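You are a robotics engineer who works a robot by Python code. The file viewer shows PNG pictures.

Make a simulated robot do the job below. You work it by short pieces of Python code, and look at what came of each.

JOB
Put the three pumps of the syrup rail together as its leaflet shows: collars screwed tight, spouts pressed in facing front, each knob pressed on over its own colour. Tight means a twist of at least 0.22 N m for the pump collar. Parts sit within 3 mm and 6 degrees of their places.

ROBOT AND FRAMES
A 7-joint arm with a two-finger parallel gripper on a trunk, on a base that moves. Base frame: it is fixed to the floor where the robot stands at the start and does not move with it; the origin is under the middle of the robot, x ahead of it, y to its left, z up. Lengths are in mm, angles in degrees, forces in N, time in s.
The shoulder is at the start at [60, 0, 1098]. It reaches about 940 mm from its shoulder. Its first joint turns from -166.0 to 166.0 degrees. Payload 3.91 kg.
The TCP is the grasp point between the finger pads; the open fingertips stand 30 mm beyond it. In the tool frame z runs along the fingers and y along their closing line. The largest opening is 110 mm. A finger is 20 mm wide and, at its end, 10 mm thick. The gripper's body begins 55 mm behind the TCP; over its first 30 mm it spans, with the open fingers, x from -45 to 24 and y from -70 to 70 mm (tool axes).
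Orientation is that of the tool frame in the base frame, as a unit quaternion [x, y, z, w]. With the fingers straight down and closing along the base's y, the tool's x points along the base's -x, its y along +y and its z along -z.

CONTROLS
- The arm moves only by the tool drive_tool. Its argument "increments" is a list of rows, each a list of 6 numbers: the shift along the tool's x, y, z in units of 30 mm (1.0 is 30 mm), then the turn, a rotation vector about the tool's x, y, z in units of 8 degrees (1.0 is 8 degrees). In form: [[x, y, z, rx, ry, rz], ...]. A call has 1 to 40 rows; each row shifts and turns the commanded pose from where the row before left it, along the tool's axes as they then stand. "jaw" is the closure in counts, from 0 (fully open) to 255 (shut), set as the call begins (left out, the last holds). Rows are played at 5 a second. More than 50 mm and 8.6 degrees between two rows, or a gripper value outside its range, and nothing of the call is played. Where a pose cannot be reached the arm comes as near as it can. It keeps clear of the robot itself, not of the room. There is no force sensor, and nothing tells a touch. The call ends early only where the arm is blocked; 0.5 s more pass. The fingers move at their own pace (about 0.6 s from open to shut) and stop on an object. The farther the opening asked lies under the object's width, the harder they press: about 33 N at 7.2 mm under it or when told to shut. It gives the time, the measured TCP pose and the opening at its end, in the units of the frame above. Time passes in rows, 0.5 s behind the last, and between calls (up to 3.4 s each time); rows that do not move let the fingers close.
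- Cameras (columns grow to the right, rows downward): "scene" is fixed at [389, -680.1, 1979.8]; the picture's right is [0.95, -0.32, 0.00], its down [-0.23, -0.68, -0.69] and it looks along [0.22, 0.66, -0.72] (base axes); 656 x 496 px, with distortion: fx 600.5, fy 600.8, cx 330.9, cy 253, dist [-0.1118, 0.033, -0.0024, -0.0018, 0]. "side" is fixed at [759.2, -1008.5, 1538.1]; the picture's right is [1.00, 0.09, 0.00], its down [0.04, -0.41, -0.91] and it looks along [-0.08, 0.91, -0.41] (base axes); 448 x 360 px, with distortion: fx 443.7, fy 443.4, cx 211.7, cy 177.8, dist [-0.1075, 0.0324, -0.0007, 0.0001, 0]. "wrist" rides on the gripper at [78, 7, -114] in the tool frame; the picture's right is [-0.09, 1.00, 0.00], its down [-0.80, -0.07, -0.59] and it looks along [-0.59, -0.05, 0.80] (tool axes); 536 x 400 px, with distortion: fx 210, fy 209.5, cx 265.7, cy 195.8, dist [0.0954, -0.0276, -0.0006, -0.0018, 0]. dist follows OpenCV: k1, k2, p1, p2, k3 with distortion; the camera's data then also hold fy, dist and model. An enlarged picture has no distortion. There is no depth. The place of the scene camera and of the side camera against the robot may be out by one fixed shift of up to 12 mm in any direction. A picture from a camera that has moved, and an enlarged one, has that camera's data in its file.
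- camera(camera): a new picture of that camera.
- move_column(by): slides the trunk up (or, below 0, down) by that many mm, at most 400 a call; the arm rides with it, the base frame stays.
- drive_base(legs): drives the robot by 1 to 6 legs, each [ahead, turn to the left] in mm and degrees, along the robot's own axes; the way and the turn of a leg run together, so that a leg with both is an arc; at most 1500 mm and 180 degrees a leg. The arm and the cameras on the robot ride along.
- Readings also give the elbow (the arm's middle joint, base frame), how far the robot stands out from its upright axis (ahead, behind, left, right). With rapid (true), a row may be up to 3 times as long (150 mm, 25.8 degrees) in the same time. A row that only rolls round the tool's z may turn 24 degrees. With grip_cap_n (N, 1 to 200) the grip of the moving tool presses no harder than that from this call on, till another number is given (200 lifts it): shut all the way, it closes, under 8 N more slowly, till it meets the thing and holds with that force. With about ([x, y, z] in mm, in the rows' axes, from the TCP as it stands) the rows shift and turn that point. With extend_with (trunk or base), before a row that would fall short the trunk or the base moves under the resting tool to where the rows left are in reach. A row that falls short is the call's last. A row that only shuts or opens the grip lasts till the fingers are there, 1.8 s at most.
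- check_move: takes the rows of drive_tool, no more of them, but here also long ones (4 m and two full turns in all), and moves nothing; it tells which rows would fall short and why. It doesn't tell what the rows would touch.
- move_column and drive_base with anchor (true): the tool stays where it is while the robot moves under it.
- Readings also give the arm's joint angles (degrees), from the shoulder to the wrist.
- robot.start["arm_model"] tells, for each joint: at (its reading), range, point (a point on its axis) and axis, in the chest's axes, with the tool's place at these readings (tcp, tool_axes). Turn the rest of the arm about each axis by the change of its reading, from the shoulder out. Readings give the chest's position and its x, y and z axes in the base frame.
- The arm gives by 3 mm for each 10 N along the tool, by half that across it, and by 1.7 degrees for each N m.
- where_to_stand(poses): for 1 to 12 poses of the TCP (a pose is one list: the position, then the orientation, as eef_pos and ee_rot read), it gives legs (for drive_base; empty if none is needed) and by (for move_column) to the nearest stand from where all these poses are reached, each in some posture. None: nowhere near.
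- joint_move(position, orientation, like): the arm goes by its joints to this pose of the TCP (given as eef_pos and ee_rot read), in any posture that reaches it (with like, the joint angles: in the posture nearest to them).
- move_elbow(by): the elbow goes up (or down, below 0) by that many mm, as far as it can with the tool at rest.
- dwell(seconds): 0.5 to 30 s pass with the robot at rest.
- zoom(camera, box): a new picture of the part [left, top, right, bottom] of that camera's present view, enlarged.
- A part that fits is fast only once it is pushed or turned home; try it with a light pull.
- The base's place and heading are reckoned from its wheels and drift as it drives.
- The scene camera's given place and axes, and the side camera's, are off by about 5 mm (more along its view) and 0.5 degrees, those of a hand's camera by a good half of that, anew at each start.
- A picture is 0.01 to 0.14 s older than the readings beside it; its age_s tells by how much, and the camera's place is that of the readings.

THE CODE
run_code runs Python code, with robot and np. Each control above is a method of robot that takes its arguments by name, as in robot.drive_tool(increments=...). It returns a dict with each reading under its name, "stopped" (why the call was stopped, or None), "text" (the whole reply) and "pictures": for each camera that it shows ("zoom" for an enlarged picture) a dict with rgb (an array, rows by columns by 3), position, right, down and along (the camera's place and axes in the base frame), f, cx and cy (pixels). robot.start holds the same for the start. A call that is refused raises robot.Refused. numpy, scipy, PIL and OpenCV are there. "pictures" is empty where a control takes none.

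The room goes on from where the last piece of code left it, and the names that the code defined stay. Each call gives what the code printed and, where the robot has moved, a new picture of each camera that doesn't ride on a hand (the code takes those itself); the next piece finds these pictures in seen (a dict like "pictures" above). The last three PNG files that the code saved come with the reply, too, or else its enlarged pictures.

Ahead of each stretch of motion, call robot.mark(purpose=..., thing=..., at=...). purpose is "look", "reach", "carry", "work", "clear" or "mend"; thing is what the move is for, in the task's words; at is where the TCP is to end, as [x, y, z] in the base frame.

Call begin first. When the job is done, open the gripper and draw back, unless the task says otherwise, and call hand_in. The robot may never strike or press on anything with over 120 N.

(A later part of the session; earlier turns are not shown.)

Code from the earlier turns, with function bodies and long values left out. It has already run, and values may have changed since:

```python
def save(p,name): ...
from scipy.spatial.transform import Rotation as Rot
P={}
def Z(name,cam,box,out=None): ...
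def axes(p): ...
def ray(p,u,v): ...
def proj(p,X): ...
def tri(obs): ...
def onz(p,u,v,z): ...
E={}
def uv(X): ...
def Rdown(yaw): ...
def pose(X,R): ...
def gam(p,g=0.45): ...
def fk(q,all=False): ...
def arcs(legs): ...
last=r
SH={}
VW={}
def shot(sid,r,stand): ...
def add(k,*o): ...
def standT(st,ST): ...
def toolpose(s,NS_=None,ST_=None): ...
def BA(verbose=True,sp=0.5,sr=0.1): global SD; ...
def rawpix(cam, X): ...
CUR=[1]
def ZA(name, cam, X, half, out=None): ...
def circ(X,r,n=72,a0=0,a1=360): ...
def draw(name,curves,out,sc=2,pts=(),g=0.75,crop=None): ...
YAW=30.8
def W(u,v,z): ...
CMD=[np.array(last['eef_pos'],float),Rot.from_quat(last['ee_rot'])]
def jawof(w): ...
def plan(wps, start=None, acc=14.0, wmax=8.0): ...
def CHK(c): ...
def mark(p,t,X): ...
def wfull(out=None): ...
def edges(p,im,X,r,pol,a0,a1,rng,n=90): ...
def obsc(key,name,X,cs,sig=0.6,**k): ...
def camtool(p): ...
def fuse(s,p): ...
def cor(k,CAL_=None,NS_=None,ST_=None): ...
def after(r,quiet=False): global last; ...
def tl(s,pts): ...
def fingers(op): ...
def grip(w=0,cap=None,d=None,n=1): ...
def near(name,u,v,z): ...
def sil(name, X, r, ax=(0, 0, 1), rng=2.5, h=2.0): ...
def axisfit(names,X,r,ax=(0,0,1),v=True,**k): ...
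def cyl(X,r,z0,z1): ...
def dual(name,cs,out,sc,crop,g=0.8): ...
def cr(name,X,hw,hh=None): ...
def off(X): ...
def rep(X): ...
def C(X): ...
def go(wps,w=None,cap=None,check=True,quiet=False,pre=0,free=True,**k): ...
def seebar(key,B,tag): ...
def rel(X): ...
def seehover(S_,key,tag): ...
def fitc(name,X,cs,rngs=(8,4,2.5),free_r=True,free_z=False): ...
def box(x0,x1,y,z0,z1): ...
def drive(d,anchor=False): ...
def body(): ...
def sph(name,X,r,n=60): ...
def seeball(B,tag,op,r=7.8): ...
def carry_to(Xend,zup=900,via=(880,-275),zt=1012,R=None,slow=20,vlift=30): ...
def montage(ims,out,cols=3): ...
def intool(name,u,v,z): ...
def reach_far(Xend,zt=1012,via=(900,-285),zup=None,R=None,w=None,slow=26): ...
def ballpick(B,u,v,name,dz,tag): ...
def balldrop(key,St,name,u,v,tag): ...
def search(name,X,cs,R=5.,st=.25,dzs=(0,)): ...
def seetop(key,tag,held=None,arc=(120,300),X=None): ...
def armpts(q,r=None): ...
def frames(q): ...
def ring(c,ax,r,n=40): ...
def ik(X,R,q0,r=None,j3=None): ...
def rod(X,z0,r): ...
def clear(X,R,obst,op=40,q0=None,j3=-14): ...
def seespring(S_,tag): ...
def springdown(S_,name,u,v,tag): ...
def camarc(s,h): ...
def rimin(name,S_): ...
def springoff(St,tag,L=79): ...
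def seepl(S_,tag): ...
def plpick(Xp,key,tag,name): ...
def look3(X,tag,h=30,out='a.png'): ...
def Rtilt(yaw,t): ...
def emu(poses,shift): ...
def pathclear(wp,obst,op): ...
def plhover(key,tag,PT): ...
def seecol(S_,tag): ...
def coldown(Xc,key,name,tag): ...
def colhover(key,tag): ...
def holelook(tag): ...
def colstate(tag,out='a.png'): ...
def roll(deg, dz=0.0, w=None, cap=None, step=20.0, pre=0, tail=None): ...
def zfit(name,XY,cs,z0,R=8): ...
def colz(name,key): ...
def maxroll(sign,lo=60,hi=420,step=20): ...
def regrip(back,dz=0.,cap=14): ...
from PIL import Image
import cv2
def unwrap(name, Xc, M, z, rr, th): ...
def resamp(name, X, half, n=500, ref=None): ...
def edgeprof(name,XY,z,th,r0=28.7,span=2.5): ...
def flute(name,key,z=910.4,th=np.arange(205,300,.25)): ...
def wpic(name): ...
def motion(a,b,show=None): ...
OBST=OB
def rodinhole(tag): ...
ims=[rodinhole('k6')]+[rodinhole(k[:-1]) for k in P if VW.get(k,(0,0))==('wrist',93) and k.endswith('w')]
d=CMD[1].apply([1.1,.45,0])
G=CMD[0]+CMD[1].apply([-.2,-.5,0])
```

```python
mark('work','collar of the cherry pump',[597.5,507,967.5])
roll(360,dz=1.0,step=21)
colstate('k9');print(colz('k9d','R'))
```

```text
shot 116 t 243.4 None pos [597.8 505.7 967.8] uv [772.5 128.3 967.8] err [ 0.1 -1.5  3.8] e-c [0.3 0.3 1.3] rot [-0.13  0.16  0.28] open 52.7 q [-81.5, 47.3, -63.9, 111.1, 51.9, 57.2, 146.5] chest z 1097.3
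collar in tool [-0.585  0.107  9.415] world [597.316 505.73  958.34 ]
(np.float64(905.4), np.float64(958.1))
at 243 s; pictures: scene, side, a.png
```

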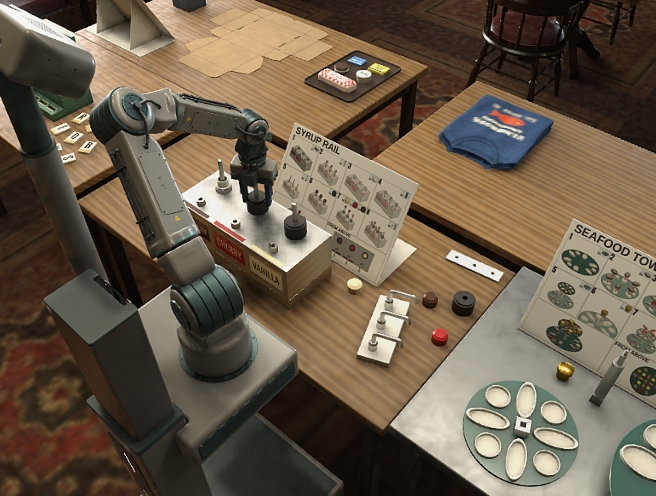

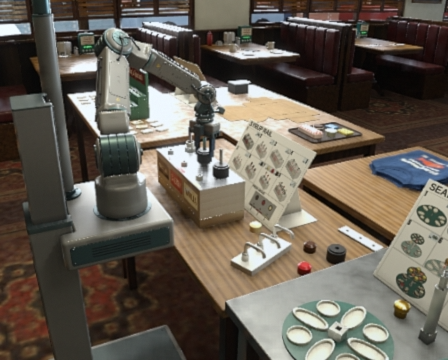

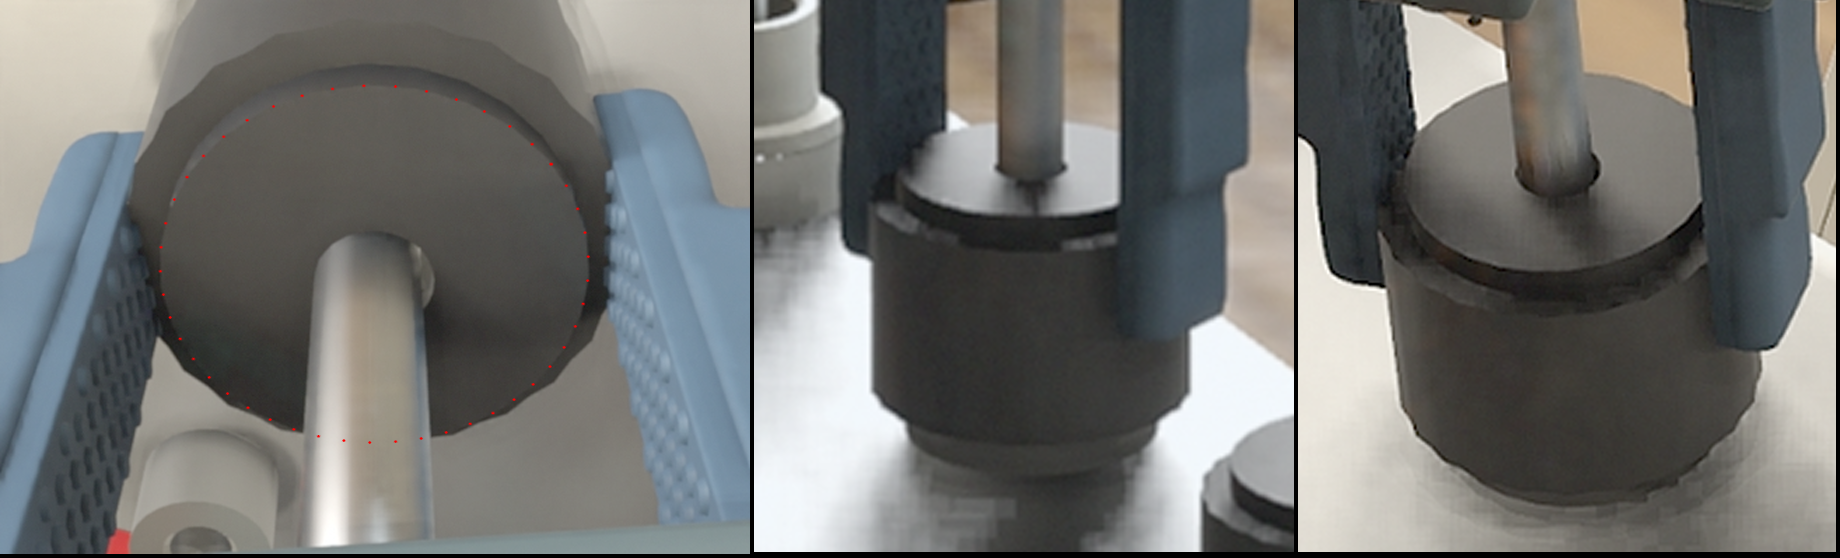

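```python
mark('work','collar of the cherry pump',[597.5,507,964.5])
regrip(372,dz=-3.,cap=14)
roll(370,dz=3.05,step=21)
colstate('k10');print(colz('k10d','R'))
```

```text
shot 117 t 247.6 None pos [600.1 508.3 966.5] uv [775.7 129.4 966.5] err [ 2.3  1.  -0.5] e-c [-1.3 -0.6 -0.9] rot [ 0.18 -0.01 -0.06] open 67.8 q [-14.0, 31.0, 26.9, 111.1, -20.2, 42.4, -164.9] chest z 1096.2
shot 118 t 248.8 None pos [598.4 507.7 966.7] uv [774.  129.8 966.7] err [ 0.6  0.5 -0.3] e-c [ 1.   0.7 -0.6] rot [ 0.21 -0.03 -0.04] open 56.5 q [-14.1, 31.0, 26.8, 111.1, -20.1, 42.4, -164.9] chest z 1096.2
shot 119 t 253.0 None pos [597.3 503.9 963.5] uv [771.1 127.  963.5] err [-0.4 -3.4 -0.4] e-c [-0.5  1.9  0.8] rot [-0.38  0.66 -0.13] open 53.2 q [-79.7, 45.5, -60.7, 111.3, 49.6, 55.3, 146.6] chest z 1097.6
collar in tool [1.253 0.101 8.634] world [597.735 505.366 954.862]
(np.float64(905.0), np.float64(955.1))
at 253 s; pictures: scene, side, a.png
```

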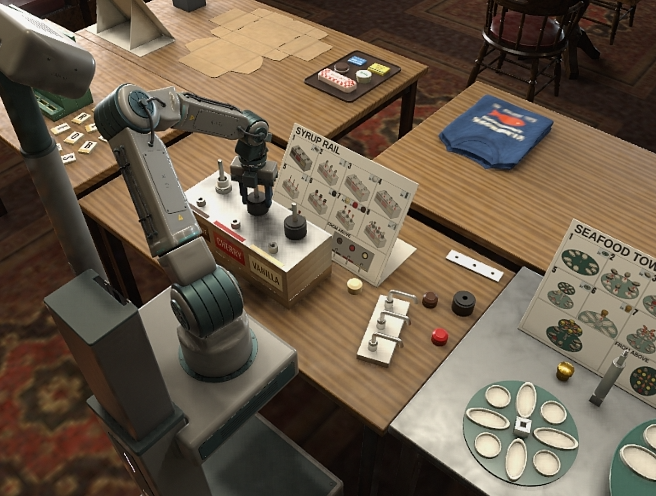

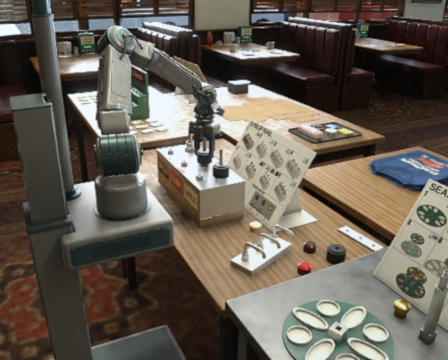

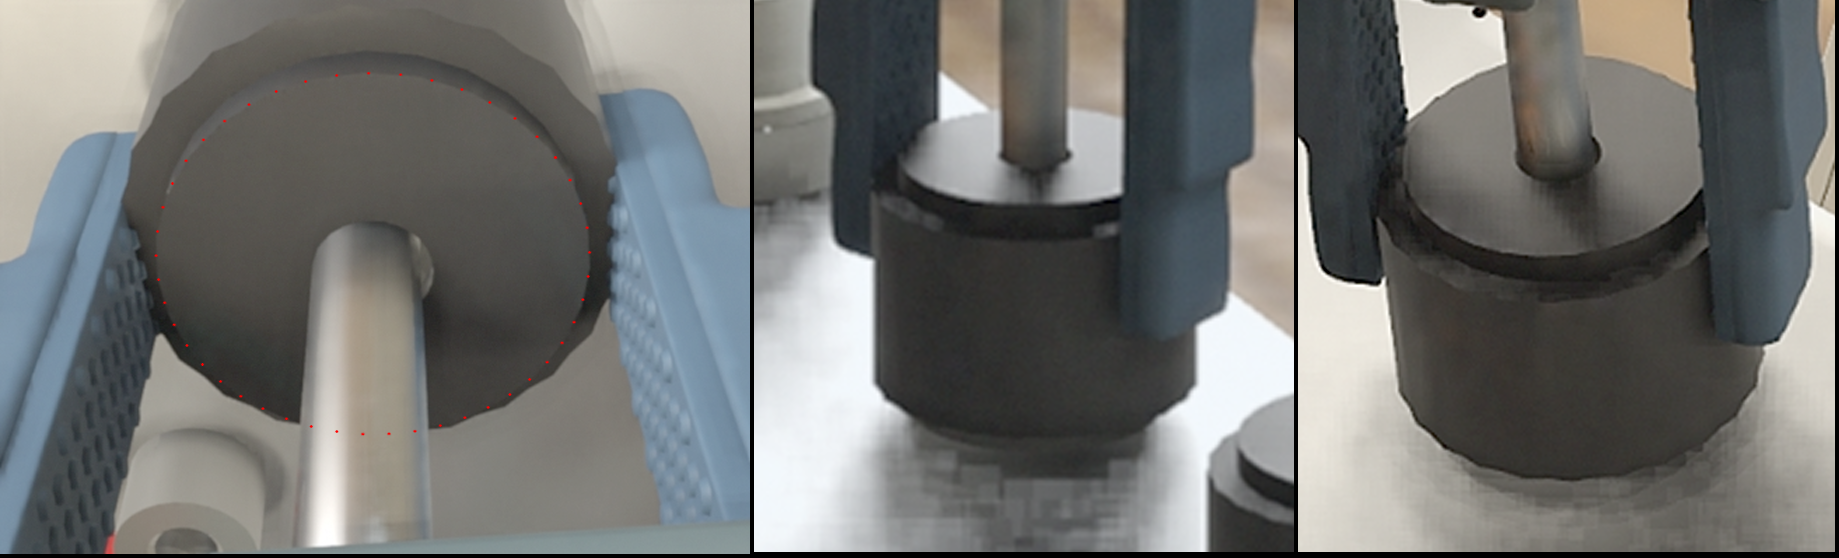

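```python
def roll(deg,dz=0.,w=None,cap=None,step=20.,pre=0,d=None):
    n=max(1,int(np.ceil(abs(deg)/step)));wt=np.ones(n)
    if n>=3: n+=1;wt=np.ones(n);wt[0]=wt[-1]=.5
    wt/=wt.sum();rows=[[0.]*6]*pre+[[0,0,float(dz*a/30),0,0,float(deg*a/8)] for a in wt]
    if d is not None: rows[pre-1]=list(map(float,np.r_[CMD[1].inv().apply(d)/30,0,0,0]))
    c=robot.check_move(increments=rows)
    if CHK(c): raise Exception(c['text'])
    a=dict(increments=rows)
    if w is not None:a['jaw']=jawof(w)
    if cap is not None:a['grip_cap_n']=cap
    r=robot.drive_tool(**a)
    if d is not None: CMD[0]=CMD[0]+d
    CMD[0]=CMD[0]+CMD[1].apply([0,0,dz]);CMD[1]=CMD[1]*Rot.from_euler('z',deg,degrees=True)
    e=after(r)
    if r['stopped']: print(r['text'])
    return e
def regrip(back,dz=0.,cap=14,d=None):
    roll(-back,dz=dz,w=68,step=23.5,pre=1,d=d)
    op=grip(0,cap=cap,n=2);assert 52<op<60
mark('work','collar of the cherry pump',[597.5,506.5,961.5])
regrip(377,dz=-.5,cap=14,d=np.array([-.6,-1.1,0]))
colstate('k11','b.png');print(colz('k11d','R'),maxroll(1,lo=380,hi=440))
```

```text
shot 120 t 257.2 None pos [596.4 506.6 962.6] uv [771.7 129.9 962.6] err [-0.8  0.5 -1.9] e-c [-0.9  0.9 -1. ] rot [-0.14  0.33 -0.02] open 68.3 q [-9.2, 32.8, 33.2, 111.4, -25.3, 43.2, -167.5] chest z 1097.7
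shot 121 t 258.3 None pos [597.5 506.3 961.5] uv [772.5 129.  961.5] err [ 0.3  0.1 -2.9] e-c [-1.5 -1.3  1.3] rot [-0.17  0.29 -0.02] open 57.5 q [-9.3, 32.9, 33.1, 111.4, -25.4, 43.2, -167.5] chest z 1097.8
collar in tool [-0.833  0.138 10.692] world [597.126 505.953 950.856]
430 would fall short: row 22 (row 22: joint 7 at its end (1 is at the shoulder); short by 1.0 mm and 9.0 degrees; another posture of the arm reaches the last pose; 
(np.float64(905.0), np.float64(955.05)) 420
at 258 s; pictures: scene, side, b.png
```

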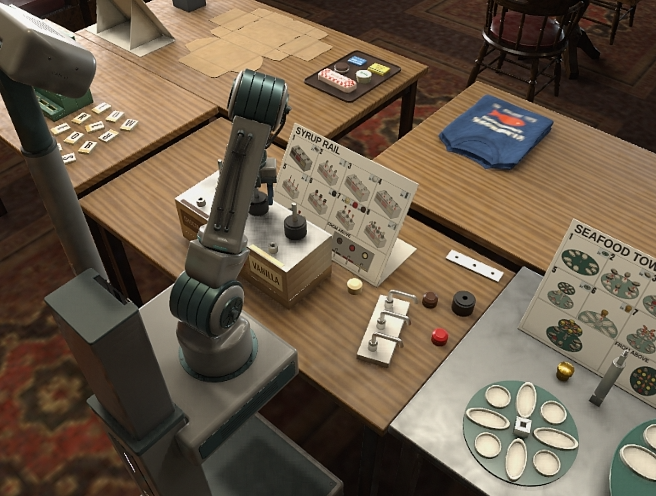

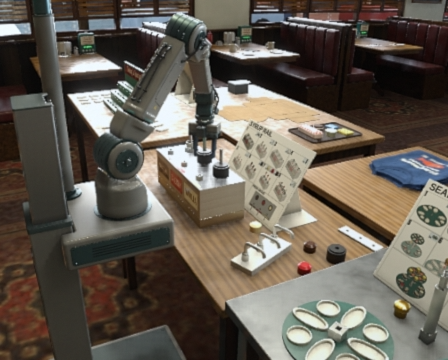

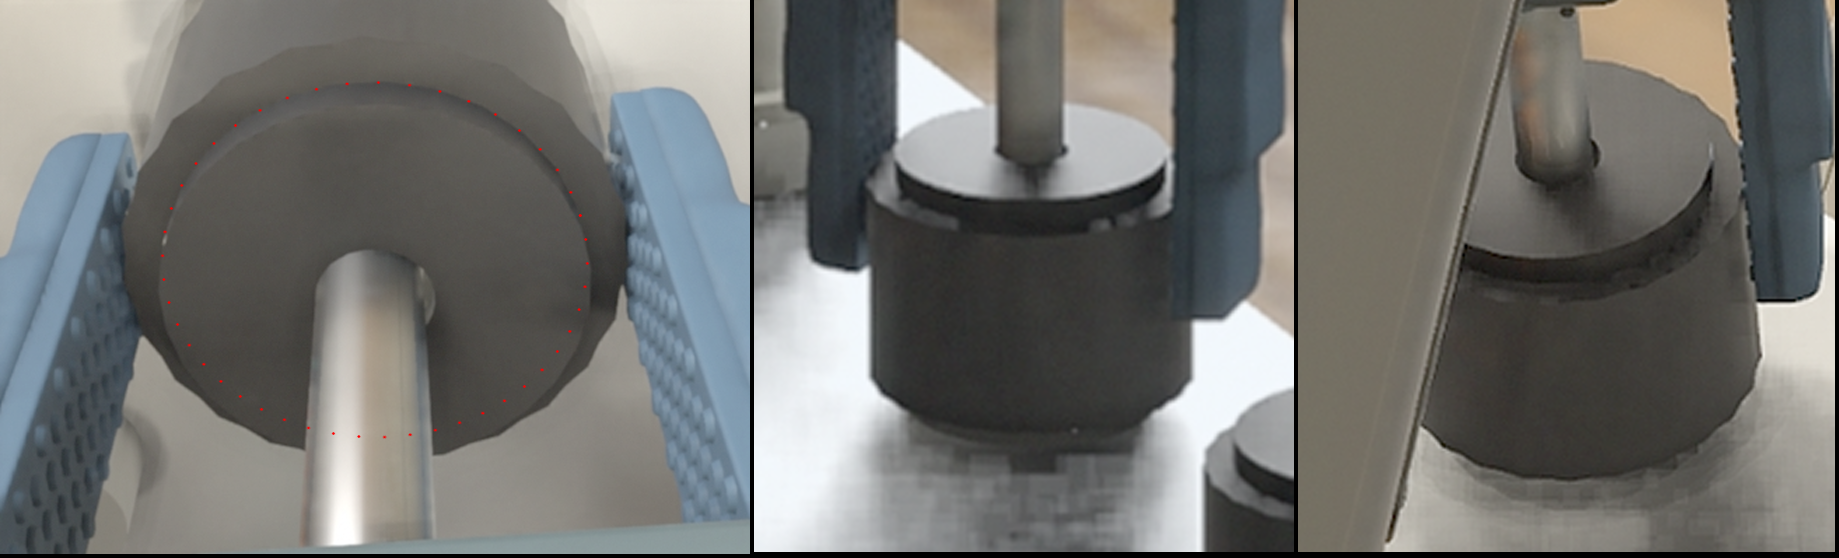

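```python
roll(394,dz=3.1,step=21)
colstate('k12');print(colz('k12d','R'),flute('k12s','R',th=np.arange(205,290,.25))[1:],last["joints allow a turn about the tool's z of"])
```

```text
shot 122 t 263.0 None pos [599.6 506.5 959.2] uv [774.4 128.1 959.2] err [ 2.4  0.3 -2.1] e-c [-0.2 -0.4  1.8] rot [-0.18 -0.01 -0.34] open 54.8 q [-78.6, 44.6, -58.6, 111.3, 48.3, 53.2, 164.9] chest z 1098.1
collar in tool [-2.341  0.051  7.34 ] world [597.565 505.47  951.879]
(np.float64(905.85), np.float64(952.1)) (5.25, 0.172, 29.463) [20.0, -360.0]
at 263 s; pictures: scene, side, a.png
```

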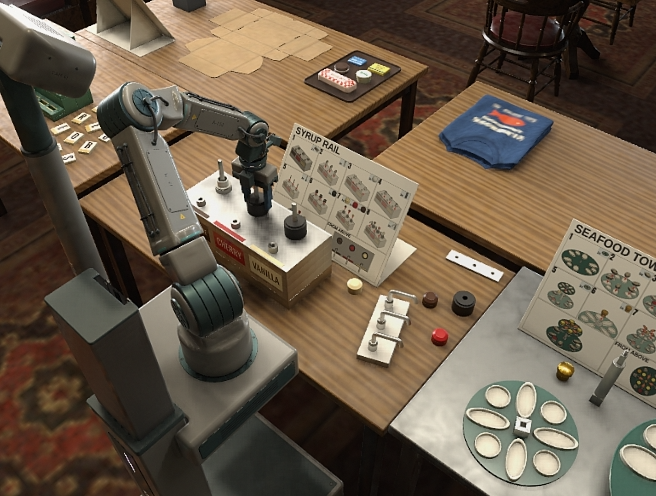

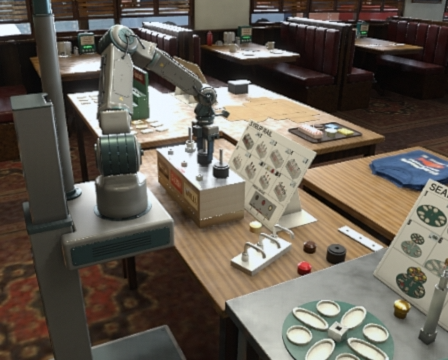

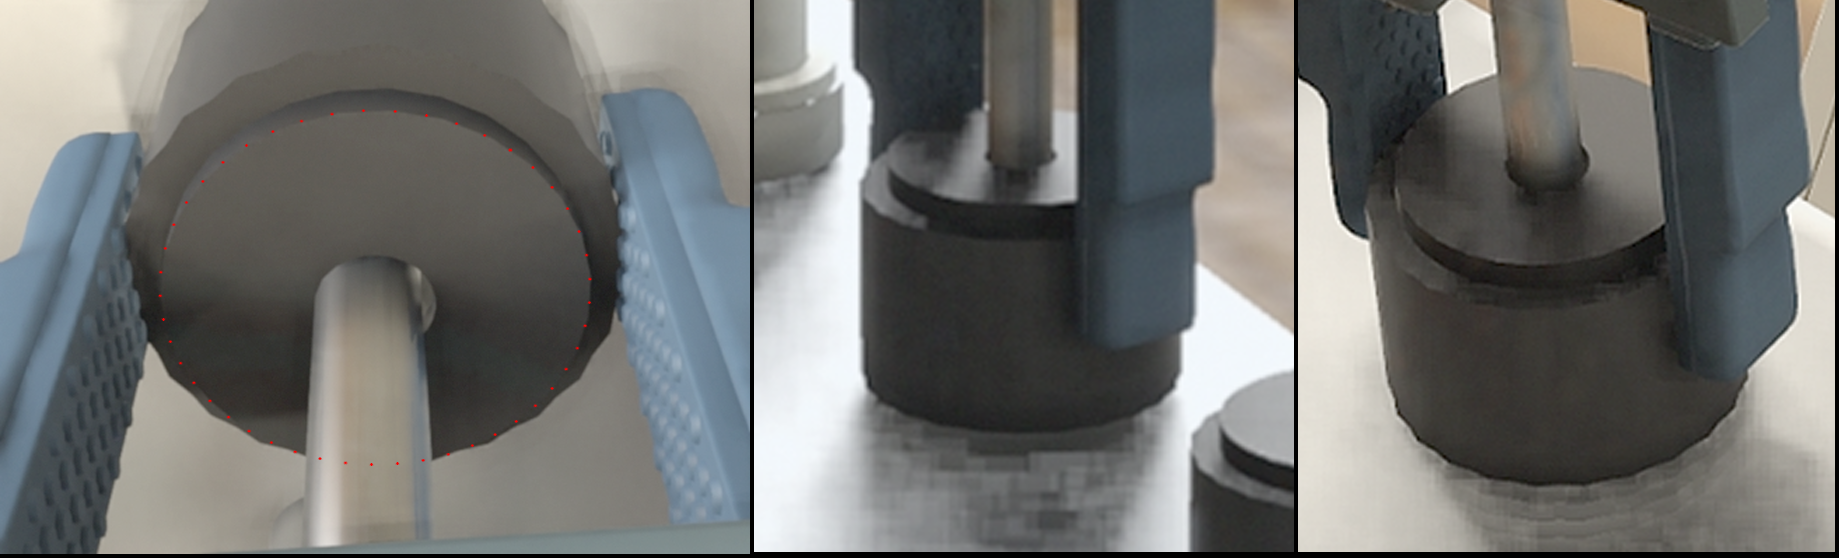

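```python
wpic('t2')
roll(4,w=0,cap=20,pre=2)
wpic('t3');motion('t2','t3')
XR=np.r_[E['topR'][:2],932];ZA('k13s','scene',XR,45);ZA('k13d','side',XR,45);print(flute('k13s','R',th=np.arange(205,290,.25))[1:],colz('k13d','R'))
Image.fromarray(np.hstack([(255*(resamp(k,XR,42,470)/255.)**.6).astype(np.uint8) for k in('k12s','k13s')])).save('a.png')
```

```text
shot 123 t 264.3 None pos [599.6 506.7 959.5] uv [774.5 128.2 959.5] err [ 2.4  0.5 -1.9] e-c [-0.4  0.5 -0.5] rot [-0.01 -0.08 -0.14] open 53.5 q [-79.0, 45.0, -59.3, 111.4, 49.1, 53.4, 168.1] chest z 1098.1
n 134 med res 1.243 tool shift [ 0.94 -2.45  0.2 ] turn [-0.826 -0.445  3.382]
(5.42, 0.187, 29.412) (np.float64(905.1), np.float64(952.25))
at 264 s; pictures: scene, side, a.png
```

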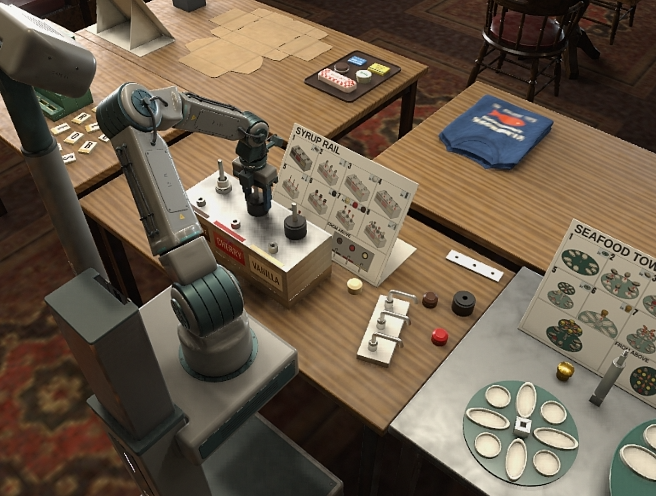

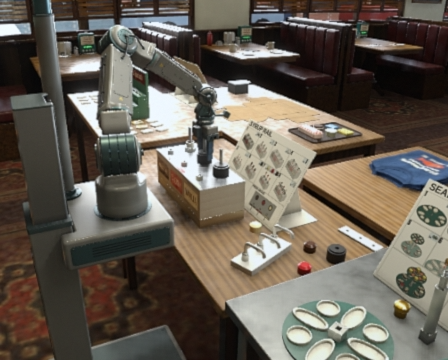

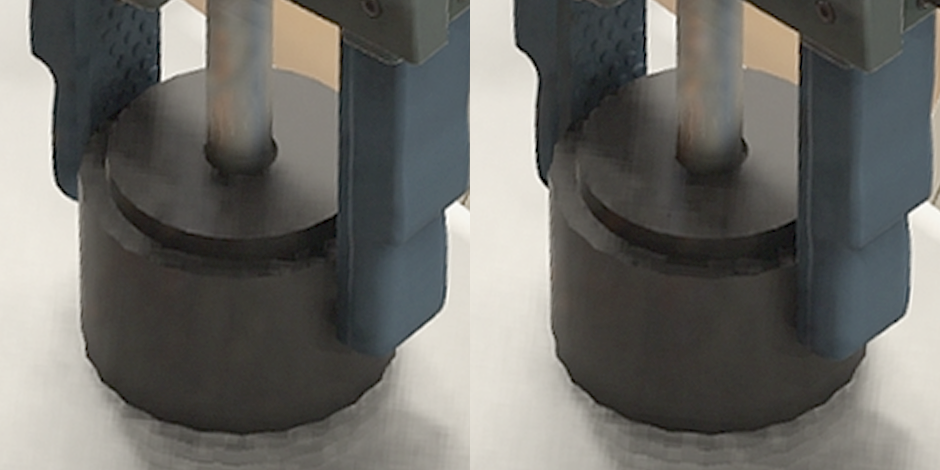

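```python
Image.fromarray(np.hstack([cv2.resize(P[k]['rgb'],None,fx=1.7,fy=1.7) for k in('t2','t3')])).save('a.png')
def dq(a,b):
    Ms=[armpts(np.array(SH[s]['q'],float))[1] for s in(a,b)]
    return np.round(np.degrees(Rot.from_matrix(Ms[0].T@Ms[1]).as_rotvec()),2)
print(dq(107,108),dq(122,123))
for s in list(range(103,109))+list(range(115,124)):
    M=armpts(np.array(SH[s]['q'],float))[1];print(s,np.round(np.degrees((Rot.from_matrix(M)*SH[s]['cmd'][1].inv()).as_rotvec()),2),SH[s]['op'])
```

```text
[-0.06  0.01  1.98] [0.1  0.21 3.84]
103 [ 0.11  0.35 -0.44] 53.3
104 [-0.05  0.37 -0.04] 68.2
105 [-0.12  0.33 -0.33] 57.7
106 [ 0.13 -0.06  0.32] 56.5
107 [-0.1   0.06 -0.07] 55.9
108 [-0.05  0.1   0.45] 55.5
115 [ 0.31 -0.04 -0.33] 53.2
116 [-0.17  0.26  0.34] 52.7
117 [ 0.1  -0.01 -0.06] 67.8
118 [ 0.07  0.02 -0.12] 56.5
119 [-0.44  0.64 -0.19] 53.2
120 [ 0.02  0.27 -0.09] 68.3
121 [-0.09  0.25 -0.  ] 57.5
122 [-0.16 -0.01 -0.33] 54.8
123 [ 0.05 -0.12 -0.17] 53.5
at 264 s; pictures: a.png
```

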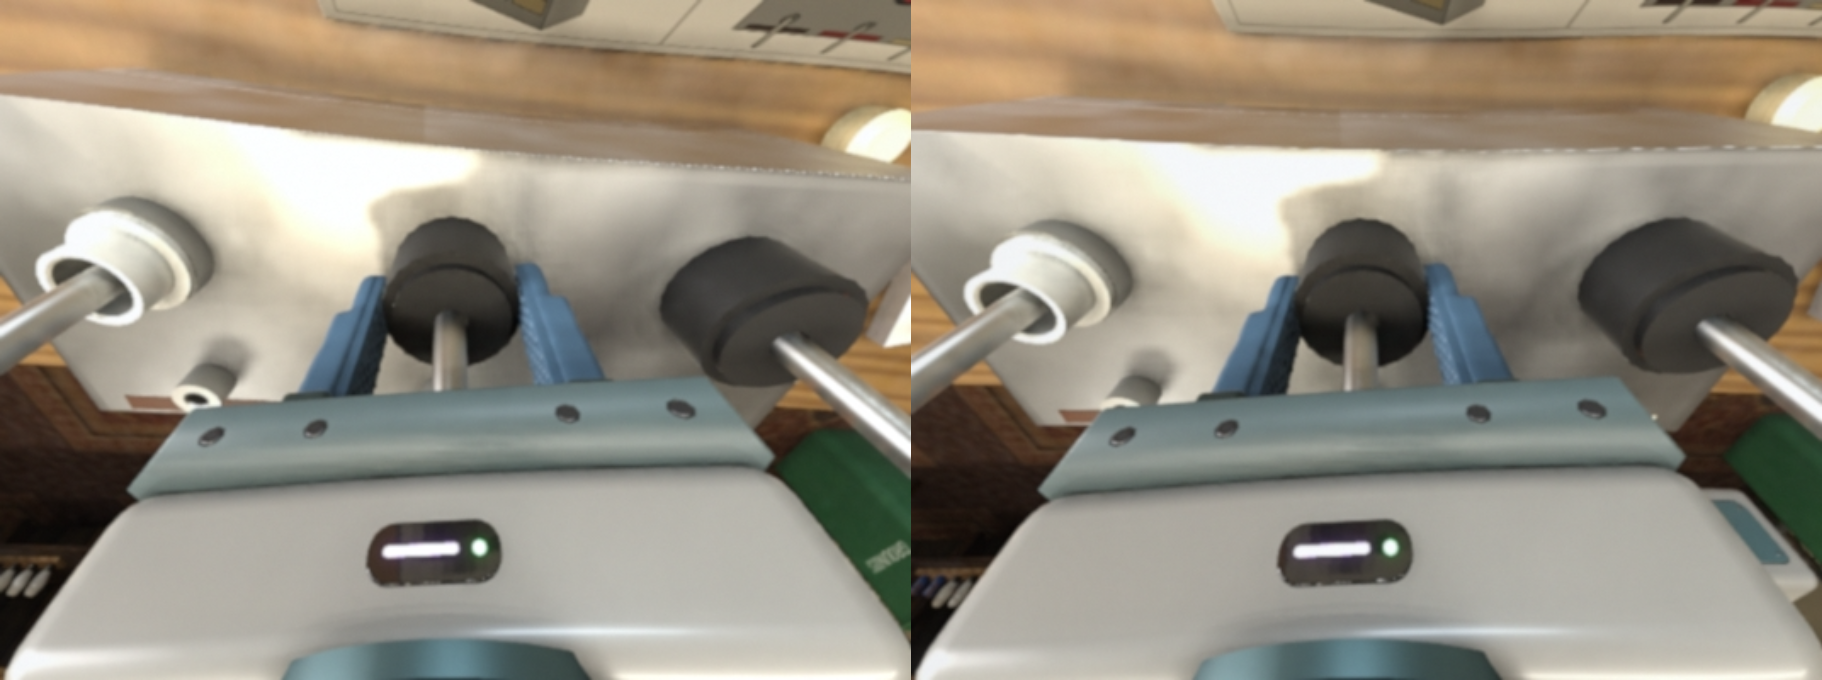

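```python
def motion(a,b,show=None):
    ga,gb=[cv2.GaussianBlur(cv2.cvtColor(P[k]['rgb'],cv2.COLOR_RGB2GRAY),(0,0),.8) for k in(a,b)]
    m=np.full(ga.shape,255,np.uint8)
    cv2.fillPoly(m,[np.array([(0,400),(0,365),(60,285),(100,228),(165,220),(185,140),(205,135),(225,110),(310,110),(355,140),(385,210),(430,210),(470,265),(536,350),(536,400)])],0)
    gbn=np.clip((gb.astype(float)-gb[m>0].mean())*ga[m>0].std()/gb[m>0].std()+ga[m>0].mean(),0,255).astype(np.uint8)
    f=cv2.goodFeaturesToTrack(ga,300,.005,6,mask=m,blockSize=5)[:,0];p=cor(a);T,M=toolpose(VW[a][1]);X=[];F=[]
    for x in f:
        Y=onz(p,x[0],x[1],908.);u_,v_=uv(Y)[:2]
        if (Y-p['position'])@p['along']>0 and 650<u_<838 and -90<v_<348: continue
        Y=onz(p,x[0],x[1],765.);u_,v_=uv(Y)[:2]
        if (Y-p['position'])@p['along']<0 or not(540<u_<1200 and -700<v_<600): continue
        X.append(Y);F.append(x)
    X=np.array(X);f=np.array(F,np.float32)
    from scipy.optimize import least_squares
    def pr(d): return proj(p,T+Rot.from_rotvec(np.radians(d[3:])).inv().apply((X-T)@M-d[:3])@M.T)-proj(p,X)
    d0=np.r_[0,0,0,np.degrees((SH[VW[a][1]]['R'].inv()*SH[VW[b][1]]['R']).as_rotvec())]
    g,st,er=cv2.calcOpticalFlowPyrLK(ga,gbn,f[:,None],(f+pr(d0)).astype(np.float32)[:,None],winSize=(15,15),maxLevel=1,criteria=(3,50,.001),flags=cv2.OPTFLOW_USE_INITIAL_FLOW);g=g[:,0]
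    res=lambda d:np.r_[(pr(d)-(g-f)).ravel(),d[:3]*1.]
    s=least_squares(res,d0,loss='soft_l1',f_scale=.3);s=least_squares(res,s.x,loss='cauchy',f_scale=.2)
    print('n',len(f),'med res',np.round(np.median(abs(s.fun)),3),'tool shift',np.round(s.x[:3],2),'turn',np.round(s.x[3:],3));return s.x
motion('t0','t1');motion('t2','t3')
roll(2.2,w=0,cap=200,pre=2)
wpic('t4');motion('t3','t4');print(dq(CUR[0]-1,CUR[0]))
ZA('k14s','scene',XR,45);print(flute('k14s','R',th=np.arange(205,290,.25))[1:])
```

```text
Traceback (most recent call last):
  File "code141", line 21, in <module>
    motion('t0','t1');motion('t2','t3')
    ~~~~~~^^^^^^^^^^^
  File "code141", line 17, in motion
    g,st,er=cv2.calcOpticalFlowPyrLK(ga,gbn,f[:,None],(f+pr(d0)).astype(np.float32)[:,None],winSize=(15,15),maxLevel=1,criteria=(3,50,.001),flags=cv2.OPTFLOW_USE_INITIAL_FLOW);g=g[:,0]
            ~~~~~~~~~~~~~~~~~~~~~~~~^^^^^^^^^^^^^^^^^^^^^^^^^^^^^^^^^^^^^^^^^^^^^^^^^^^^^^^^^^^^^^^^^^^^^^^^^^^^^^^^^^^^^^^^^^^^^^^^^^^^^^^^^^^^^^^^^^^^^^^^^^^^^^^^^^^^^^^^^^^
cv2.error: OpenCV(4.12.0) :-1: error: (-5:Bad argument) in function 'calcOpticalFlowPyrLK'
> Overload resolution failed:
>  - Layout of the output array nextPts is incompatible with cv::Mat
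>  - Expected Ptr<cv::UMat> for argument 'nextPts'
at 264 s; pictures: none, as the robot has not moved
```

```python
def motion(a,b,show=None):
    ga,gb=[cv2.GaussianBlur(cv2.cvtColor(P[k]['rgb'],cv2.COLOR_RGB2GRAY),(0,0),.8) for k in(a,b)]
    m=np.full(ga.shape,255,np.uint8)
    cv2.fillPoly(m,[np.array([(0,400),(0,365),(60,285),(100,228),(165,220),(185,140),(205,135),(225,110),(310,110),(355,140),(385,210),(430,210),(470,265),(536,350),(536,400)])],0)
    gbn=np.clip((gb.astype(float)-gb[m>0].mean())*ga[m>0].std()/gb[m>0].std()+ga[m>0].mean(),0,255).astype(np.uint8)
    f=cv2.goodFeaturesToTrack(ga,300,.005,6,mask=m,blockSize=5)[:,0];p=cor(a);T,M=toolpose(VW[a][1]);X=[];F=[]
    for x in f:
        Y=onz(p,x[0],x[1],908.);u_,v_=uv(Y)[:2]
        if (Y-p['position'])@p['along']>0 and 650<u_<838 and -90<v_<348: continue
        Y=onz(p,x[0],x[1],765.);u_,v_=uv(Y)[:2]
        if (Y-p['position'])@p['along']<0 or not(540<u_<1200 and -700<v_<600): continue
        X.append(Y);F.append(x)
    X=np.array(X);f=np.array(F,np.float32)
    from scipy.optimize import least_squares
    def pr(d): return proj(p,T+Rot.from_rotvec(np.radians(d[3:])).inv().apply((X-T)@M-d[:3])@M.T)-proj(p,X)
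    d0=np.r_[0,0,0,np.degrees((SH[VW[a][1]]['R'].inv()*SH[VW[b][1]]['R']).as_rotvec())]
    A=lambda x:np.ascontiguousarray(x,np.float32).reshape(-1,1,2).copy()
    g,st,er=cv2.calcOpticalFlowPyrLK(ga,gbn,A(f),A(f+pr(d0)),winSize=(15,15),maxLevel=1,criteria=(3,50,.001),flags=cv2.OPTFLOW_USE_INITIAL_FLOW);g=g[:,0]
    res=lambda d:np.r_[(pr(d)-(g-f)).ravel(),d[:3]*1.]
    s=least_squares(res,d0,loss='soft_l1',f_scale=.3);s=least_squares(res,s.x,loss='cauchy',f_scale=.2)
    print('n',len(f),'med res',np.round(np.median(abs(s.fun)),3),'tool shift',np.round(s.x[:3],2),'turn',np.round(s.x[3:],3));return s.x
motion('t0','t1');motion('t2','t3')
```

```text
n 114 med res 0.182 tool shift [-0.02  0.05  0.12] turn [ 0.04  -0.005  1.289]
n 88 med res 0.688 tool shift [-0.36  0.03 -0.82] turn [0.127 0.43  3.935]
at 264 s; pictures: none, as the robot has not moved
```

```python
roll(2.2,w=0,cap=200,pre=2)
wpic('t4');motion('t3','t4');print(dq(CUR[0]-1,CUR[0]))
ZA('k14s','scene',XR,45);print(flute('k14s','R',th=np.arange(205,290,.25))[1:])
colstate('k14')
```

```text
shot 124 t 265.2 None pos [599.2 506.7 959. ] uv [774.1 128.5 959. ] err [ 2.   0.5 -2.4] e-c [0.  0.2 0.2] rot [-0.04  0.05  0.73] open 52.8 q [-80.3, 46.7, -61.8, 111.4, 51.4, 55.1, 167.7] chest z 1097.5
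n 62 med res 0.786 tool shift [-0.77 -1.41  2.27] turn [-0.324  0.143  1.214]
[ 0.05 -0.02  1.38]
(4.26, 0.174, 29.408)
collar in tool [-2.258  0.12  11.385] world [597.144 505.83  947.602]
at 265 s; pictures: scene, side, a.png
```

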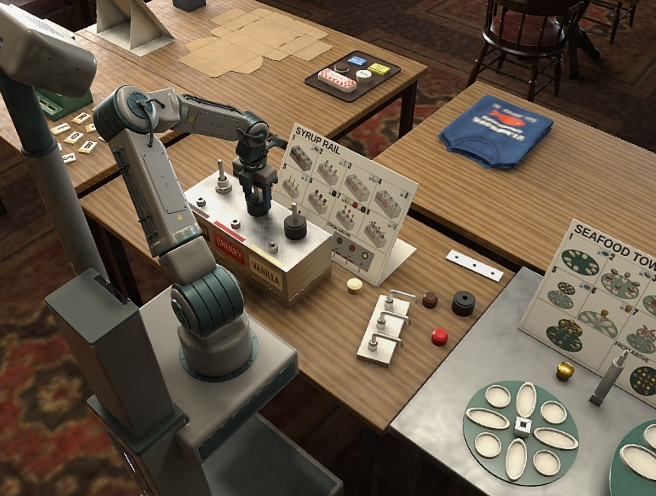

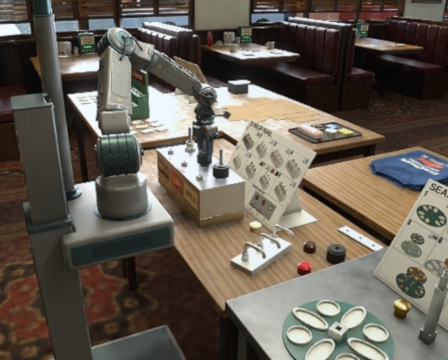

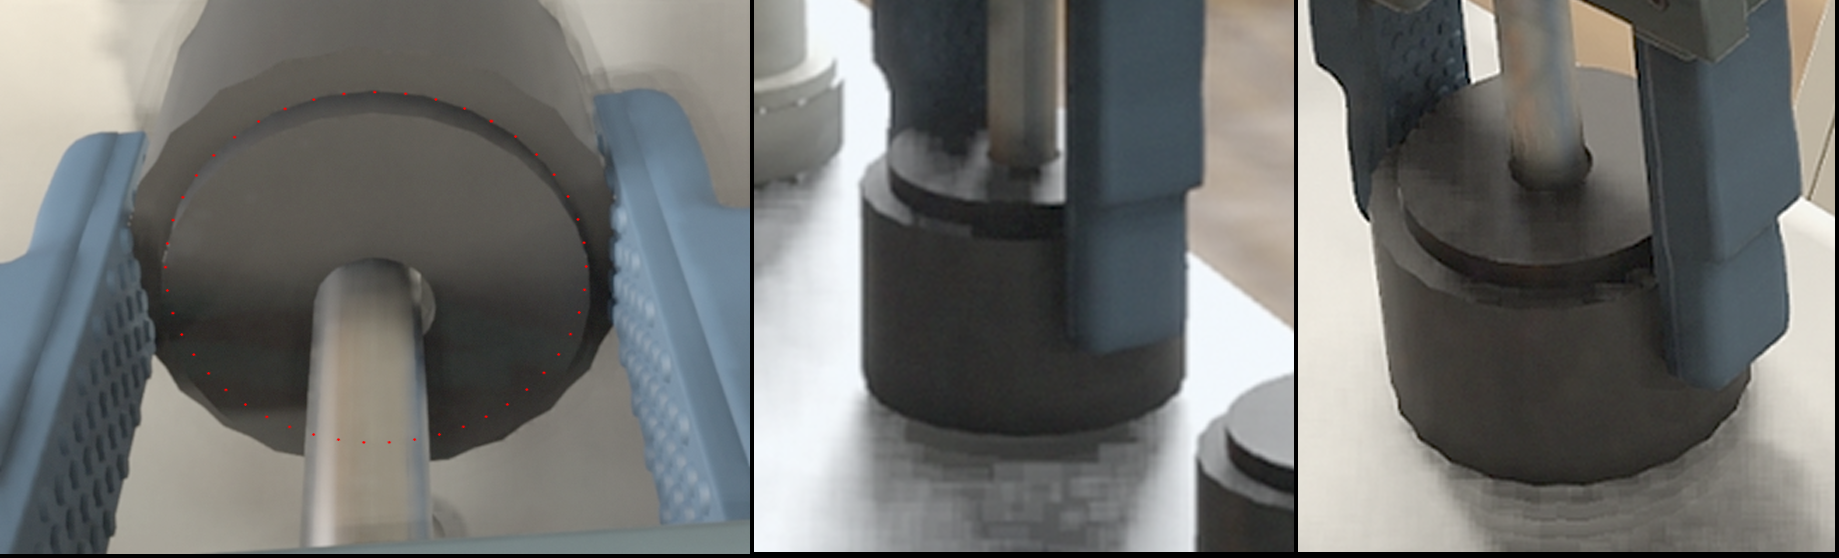

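```python
def yawby(name,pts):
    # yaw of the tool from the round edges of neighbouring pumps in a wrist picture
    out=[]
    for X,cs in pts:
        Y=fitc(name,search(name,X,cs,R=4,st=.5),cs,rngs=(2,1.5),free_r=False)[0];T,M=toolpose(VW[name][1]);out.append(M.T@(Y-T))
    d=out[1]-out[0];return np.degrees(np.arctan2(d[1],d[0]))
def patchyaw(a,b,Xs,h=22):
    T,M=toolpose(VW[a][1]);pa=cor(a);ga,gb=[cv2.cvtColor(P[k]['rgb'],cv2.COLOR_RGB2GRAY).astype(np.float32) for k in(a,b)];o=[]
    for X in Xs:
        g=np.arange(-h,h+.1,.5);G=np.stack(np.meshgrid(g,g),-1);pts=np.concatenate([G+X[:2],np.full(G.shape[:2]+(1,),X[2])],-1).reshape(-1,3)
        def samp(im,dx):
            u=proj(pa,pts+[dx[0],dx[1],0]).astype(np.float32).reshape(*G.shape);r=cv2.remap(im,u[...,0],u[...,1],cv2.INTER_CUBIC);r=cv2.GaussianBlur(r,(0,0),1.5);return ((r-r.mean())/r.std()).ravel()
        A=samp(ga,[0,0]);best=min(((np.sum((samp(gb,[x,y])-A)**2),x,y) for x in np.arange(-10,10.1,1) for y in np.arange(-10,10.1,1)))
        from scipy.optimize import minimize
        o.append(minimize(lambda d:np.sum((samp(gb,d)-A)**2),best[1:],method='Nelder-Mead',options=dict(initial_simplex=np.array(best[1:])+np.array([[0,0],[.5,0],[0,.5]]),xatol=.005)).x)
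    d0=(Xs[1]-Xs[0])[:2];d1=d0+o[1]-o[0];return round(float(np.degrees(np.arctan2(np.cross(d0,d1),d0@d1))),2),np.round(o,2).tolist()
NB=[E['topC'].copy(),np.r_[E['topV'][:2],952.]]
print(patchyaw('t2','t3',NB),patchyaw('t3','t4',NB))
wpic('t4b');print(patchyaw('t4','t4b',NB))
roll(2.5)
wpic('t5');print(patchyaw('t4b','t5',NB),dq(CUR[0]-1,CUR[0]))
ZA('k15s','scene',XR,45);print(flute('k15s','R',th=np.arange(205,290,.25))[1:])
```

```text
(3.81, [[-7.75, -5.26], [7.46, 4.31]]) (1.16, [[-2.1, -1.46], [2.69, 1.23]])
(0.01, [[-0.0, -0.0], [0.0, 0.03]])
shot 125 t 265.7 None pos [599.5 506.8 959.3] uv [774.4 128.4 959.3] err [ 2.3  0.6 -2.1] e-c [-0.6 -0.1 -0.4] rot [ 0.08 -0.02  0.87] open 52.8 q [-81.3, 47.8, -63.5, 111.6, 52.9, 56.2, 168.9] chest z 1097.4
(2.0, [[-3.88, -2.33], [3.98, 2.93]]) [0.02 0.   2.33]
(2.77, 0.233, 29.419)
at 266 s; pictures: scene, side, 1256_zoom.png
```

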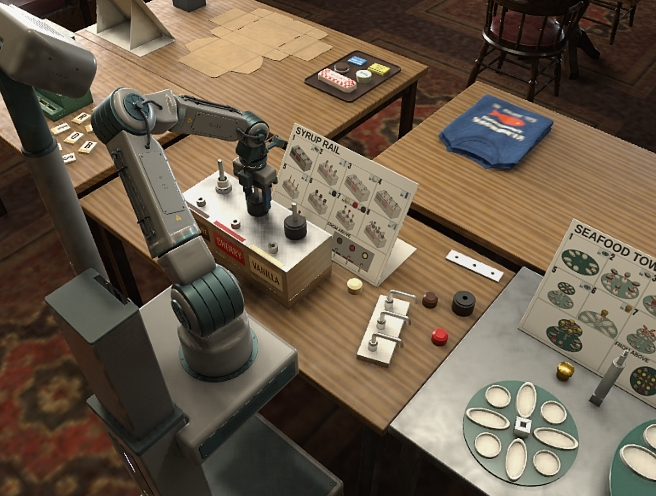

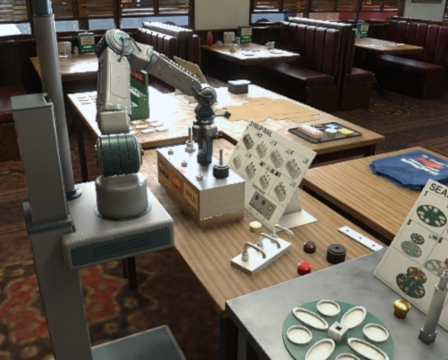

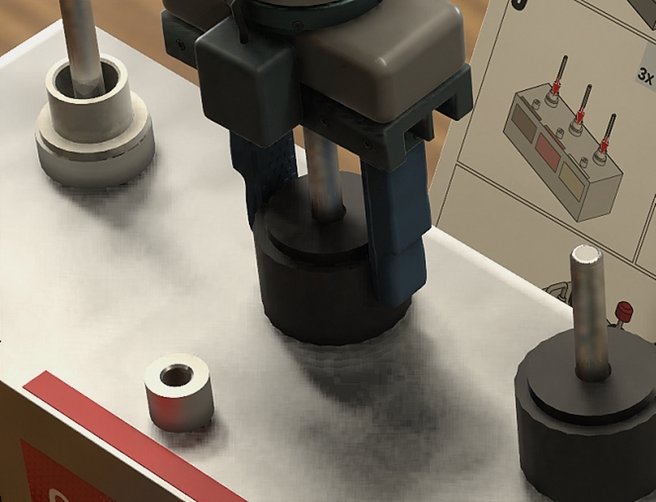

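```python
P['sc9']=robot.camera(camera='scene')['pictures']['scene'];VW['sc9']=('scene',CUR[0]);P['sd9']=robot.camera(camera='side')['pictures']['side'];VW['sd9']=('side',CUR[0])
ps,pd=cor('sc9'),cor('sd9')
for n,a,b in(('leaf bl',(519,328),(375,272)),('leaf tl',(573,219),(427,173)),('steel corner',(531,267),(None)),('steel near',(390,428),(227,304))):
    print(n,np.round(uv(onz(ps,*a,795.))), None if b is None else np.round(uv(onz(pd,*b,795.))))
def tri2(a,b):
    (o1,d1),(o2,d2)=ray(ps,*a),ray(pd,*b);t=np.linalg.lstsq(np.stack([d1,-d2],1),o2-o1,rcond=None)[0];A,B=o1+t[0]*d1,o2+t[1]*d2;return (A+B)/2,np.linalg.norm(A-B)
for a,b in(((519,328),(375,272)),((573,219),(427,173))):
    X,e=tri2(a,b);print(np.round(uv(X)),e)
Image.fromarray(np.hstack([cv2.resize(P['sc9']['rgb'][196:496,356:656],None,fx=3,fy=3),cv2.resize(P['sd9']['rgb'][135:360,223:448],None,fx=4,fy=4)])).save('a.png')
```

```text
leaf bl [ 968. -572.  795.] [ 982. -557.  795.]
leaf tl [1437. -506.  795.] [1700. -133.  795.]
steel corner [1176. -498.  795.] None
steel near [ 544. -486.  795.] [ 547. -491.  795.]
[ 955. -576.  815.] 5.7118853450658005
[1083. -575. 1085.] 4.51164129370538
at 266 s; pictures: a.png
```

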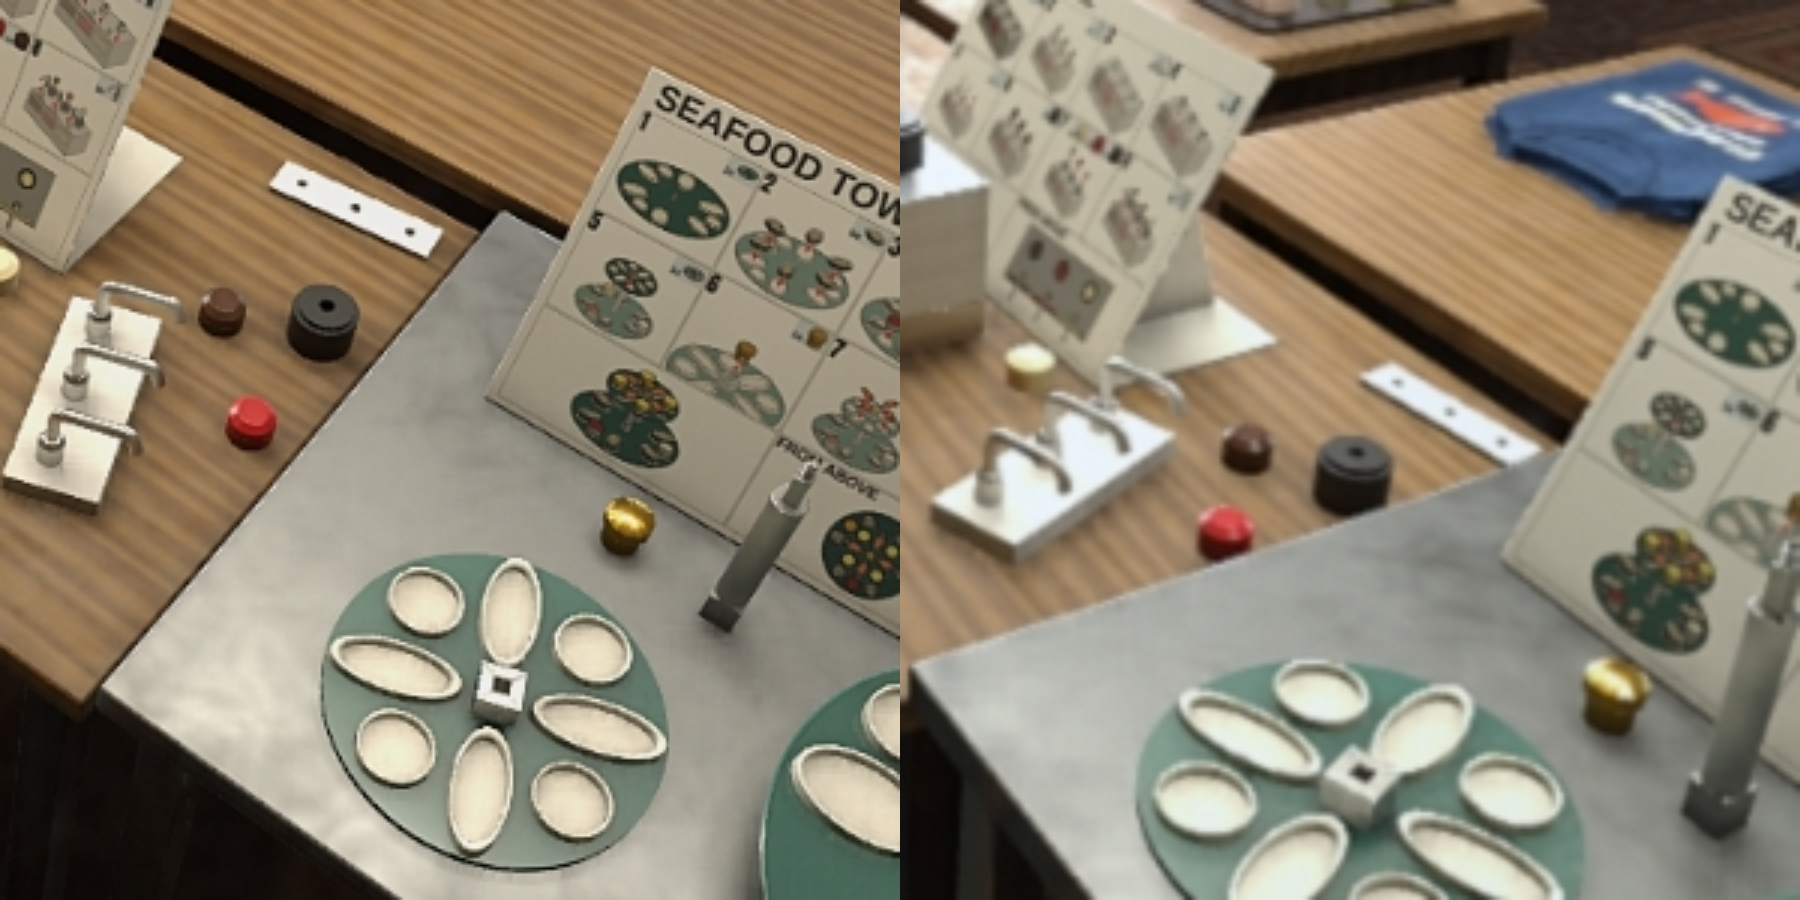

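```python
STEEL=np.array([W(u,v,812) for u in np.arange(540,1180,10) for v in (-484,-500,-530)]+[W(955+128*t,v,815+270*t) for t in np.linspace(0,1,30) for v in(-575,-600,-640)])
OBST['STEEL']=STEEL
y0=np.degrees(np.arctan2(*(-CMD[1].as_matrix()[1::-1,0])));print(y0-YAW)
y0=YAW+((y0-YAW+270)%360-270)
H=C(E['col3']+[0,0,46])
wp=[(CMD[0]+[0,0,104],Rdown(y0+35),28,25),(C(W(800,-110,1062)),Rdown(y0+120),42,80),(C(W(900,-360,1000)),Rdown(YAW+25),42,80),(H+[0,0,36],Rdown(YAW+70),36,26),(H,None,20)]
def pathclear(wp,obst,op,**k):
    rows,_=plan(wp,**k);X,R=CMD[0].copy(),CMD[1];worst={};q=np.array(last['joint angles'],float);dW=np.zeros(3);j3=np.clip(q[2],-25,25)
    for r in rows:
        X=X+R.apply(np.array(r[:3])*30);R=R*Rot.from_rotvec(np.radians(np.array(r[3:])*8))
        o,q,e=clear(X+dW,R,obst,op,q0=q,j3=j3)
        for k,v in o.items():
            if k not in worst or v[1]<worst[k][1]: worst[k]=(*v,np.round(uv(X)))
    print(len(rows),worst,q,robot.check_move(increments=rows)['text']);return min(v[1] for v in worst.values())
cl=pathclear(wp,OBST,76,wmax=13.)
assert cl>12
mark('reach','collar for the chocolate pump',H)
try:
    go(wp,w=76,cap=200,pre=2,wmax=13.)
    Xc3=seecol(E['col3'],'j2')
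except robot.Refused as e: print('refused',e)
```

```text
-178.69999999999993
24 {'LF': ('fing', 116, array([ 859., -263., 1024.])), 'RAIL': ('fing', 38, array([772., 129., 976.])), 'RODS': ('body', 23, array([772., 129., 976.])), 'STEEL': ('fing', 38, array([ 958., -418.,  847.]))} [  12.   62.  -25.   72.   29.   52. -113.] every row is in reach
refused row 4 steps farther than a row can; nothing moved
at 266 s; pictures: scene, side
```

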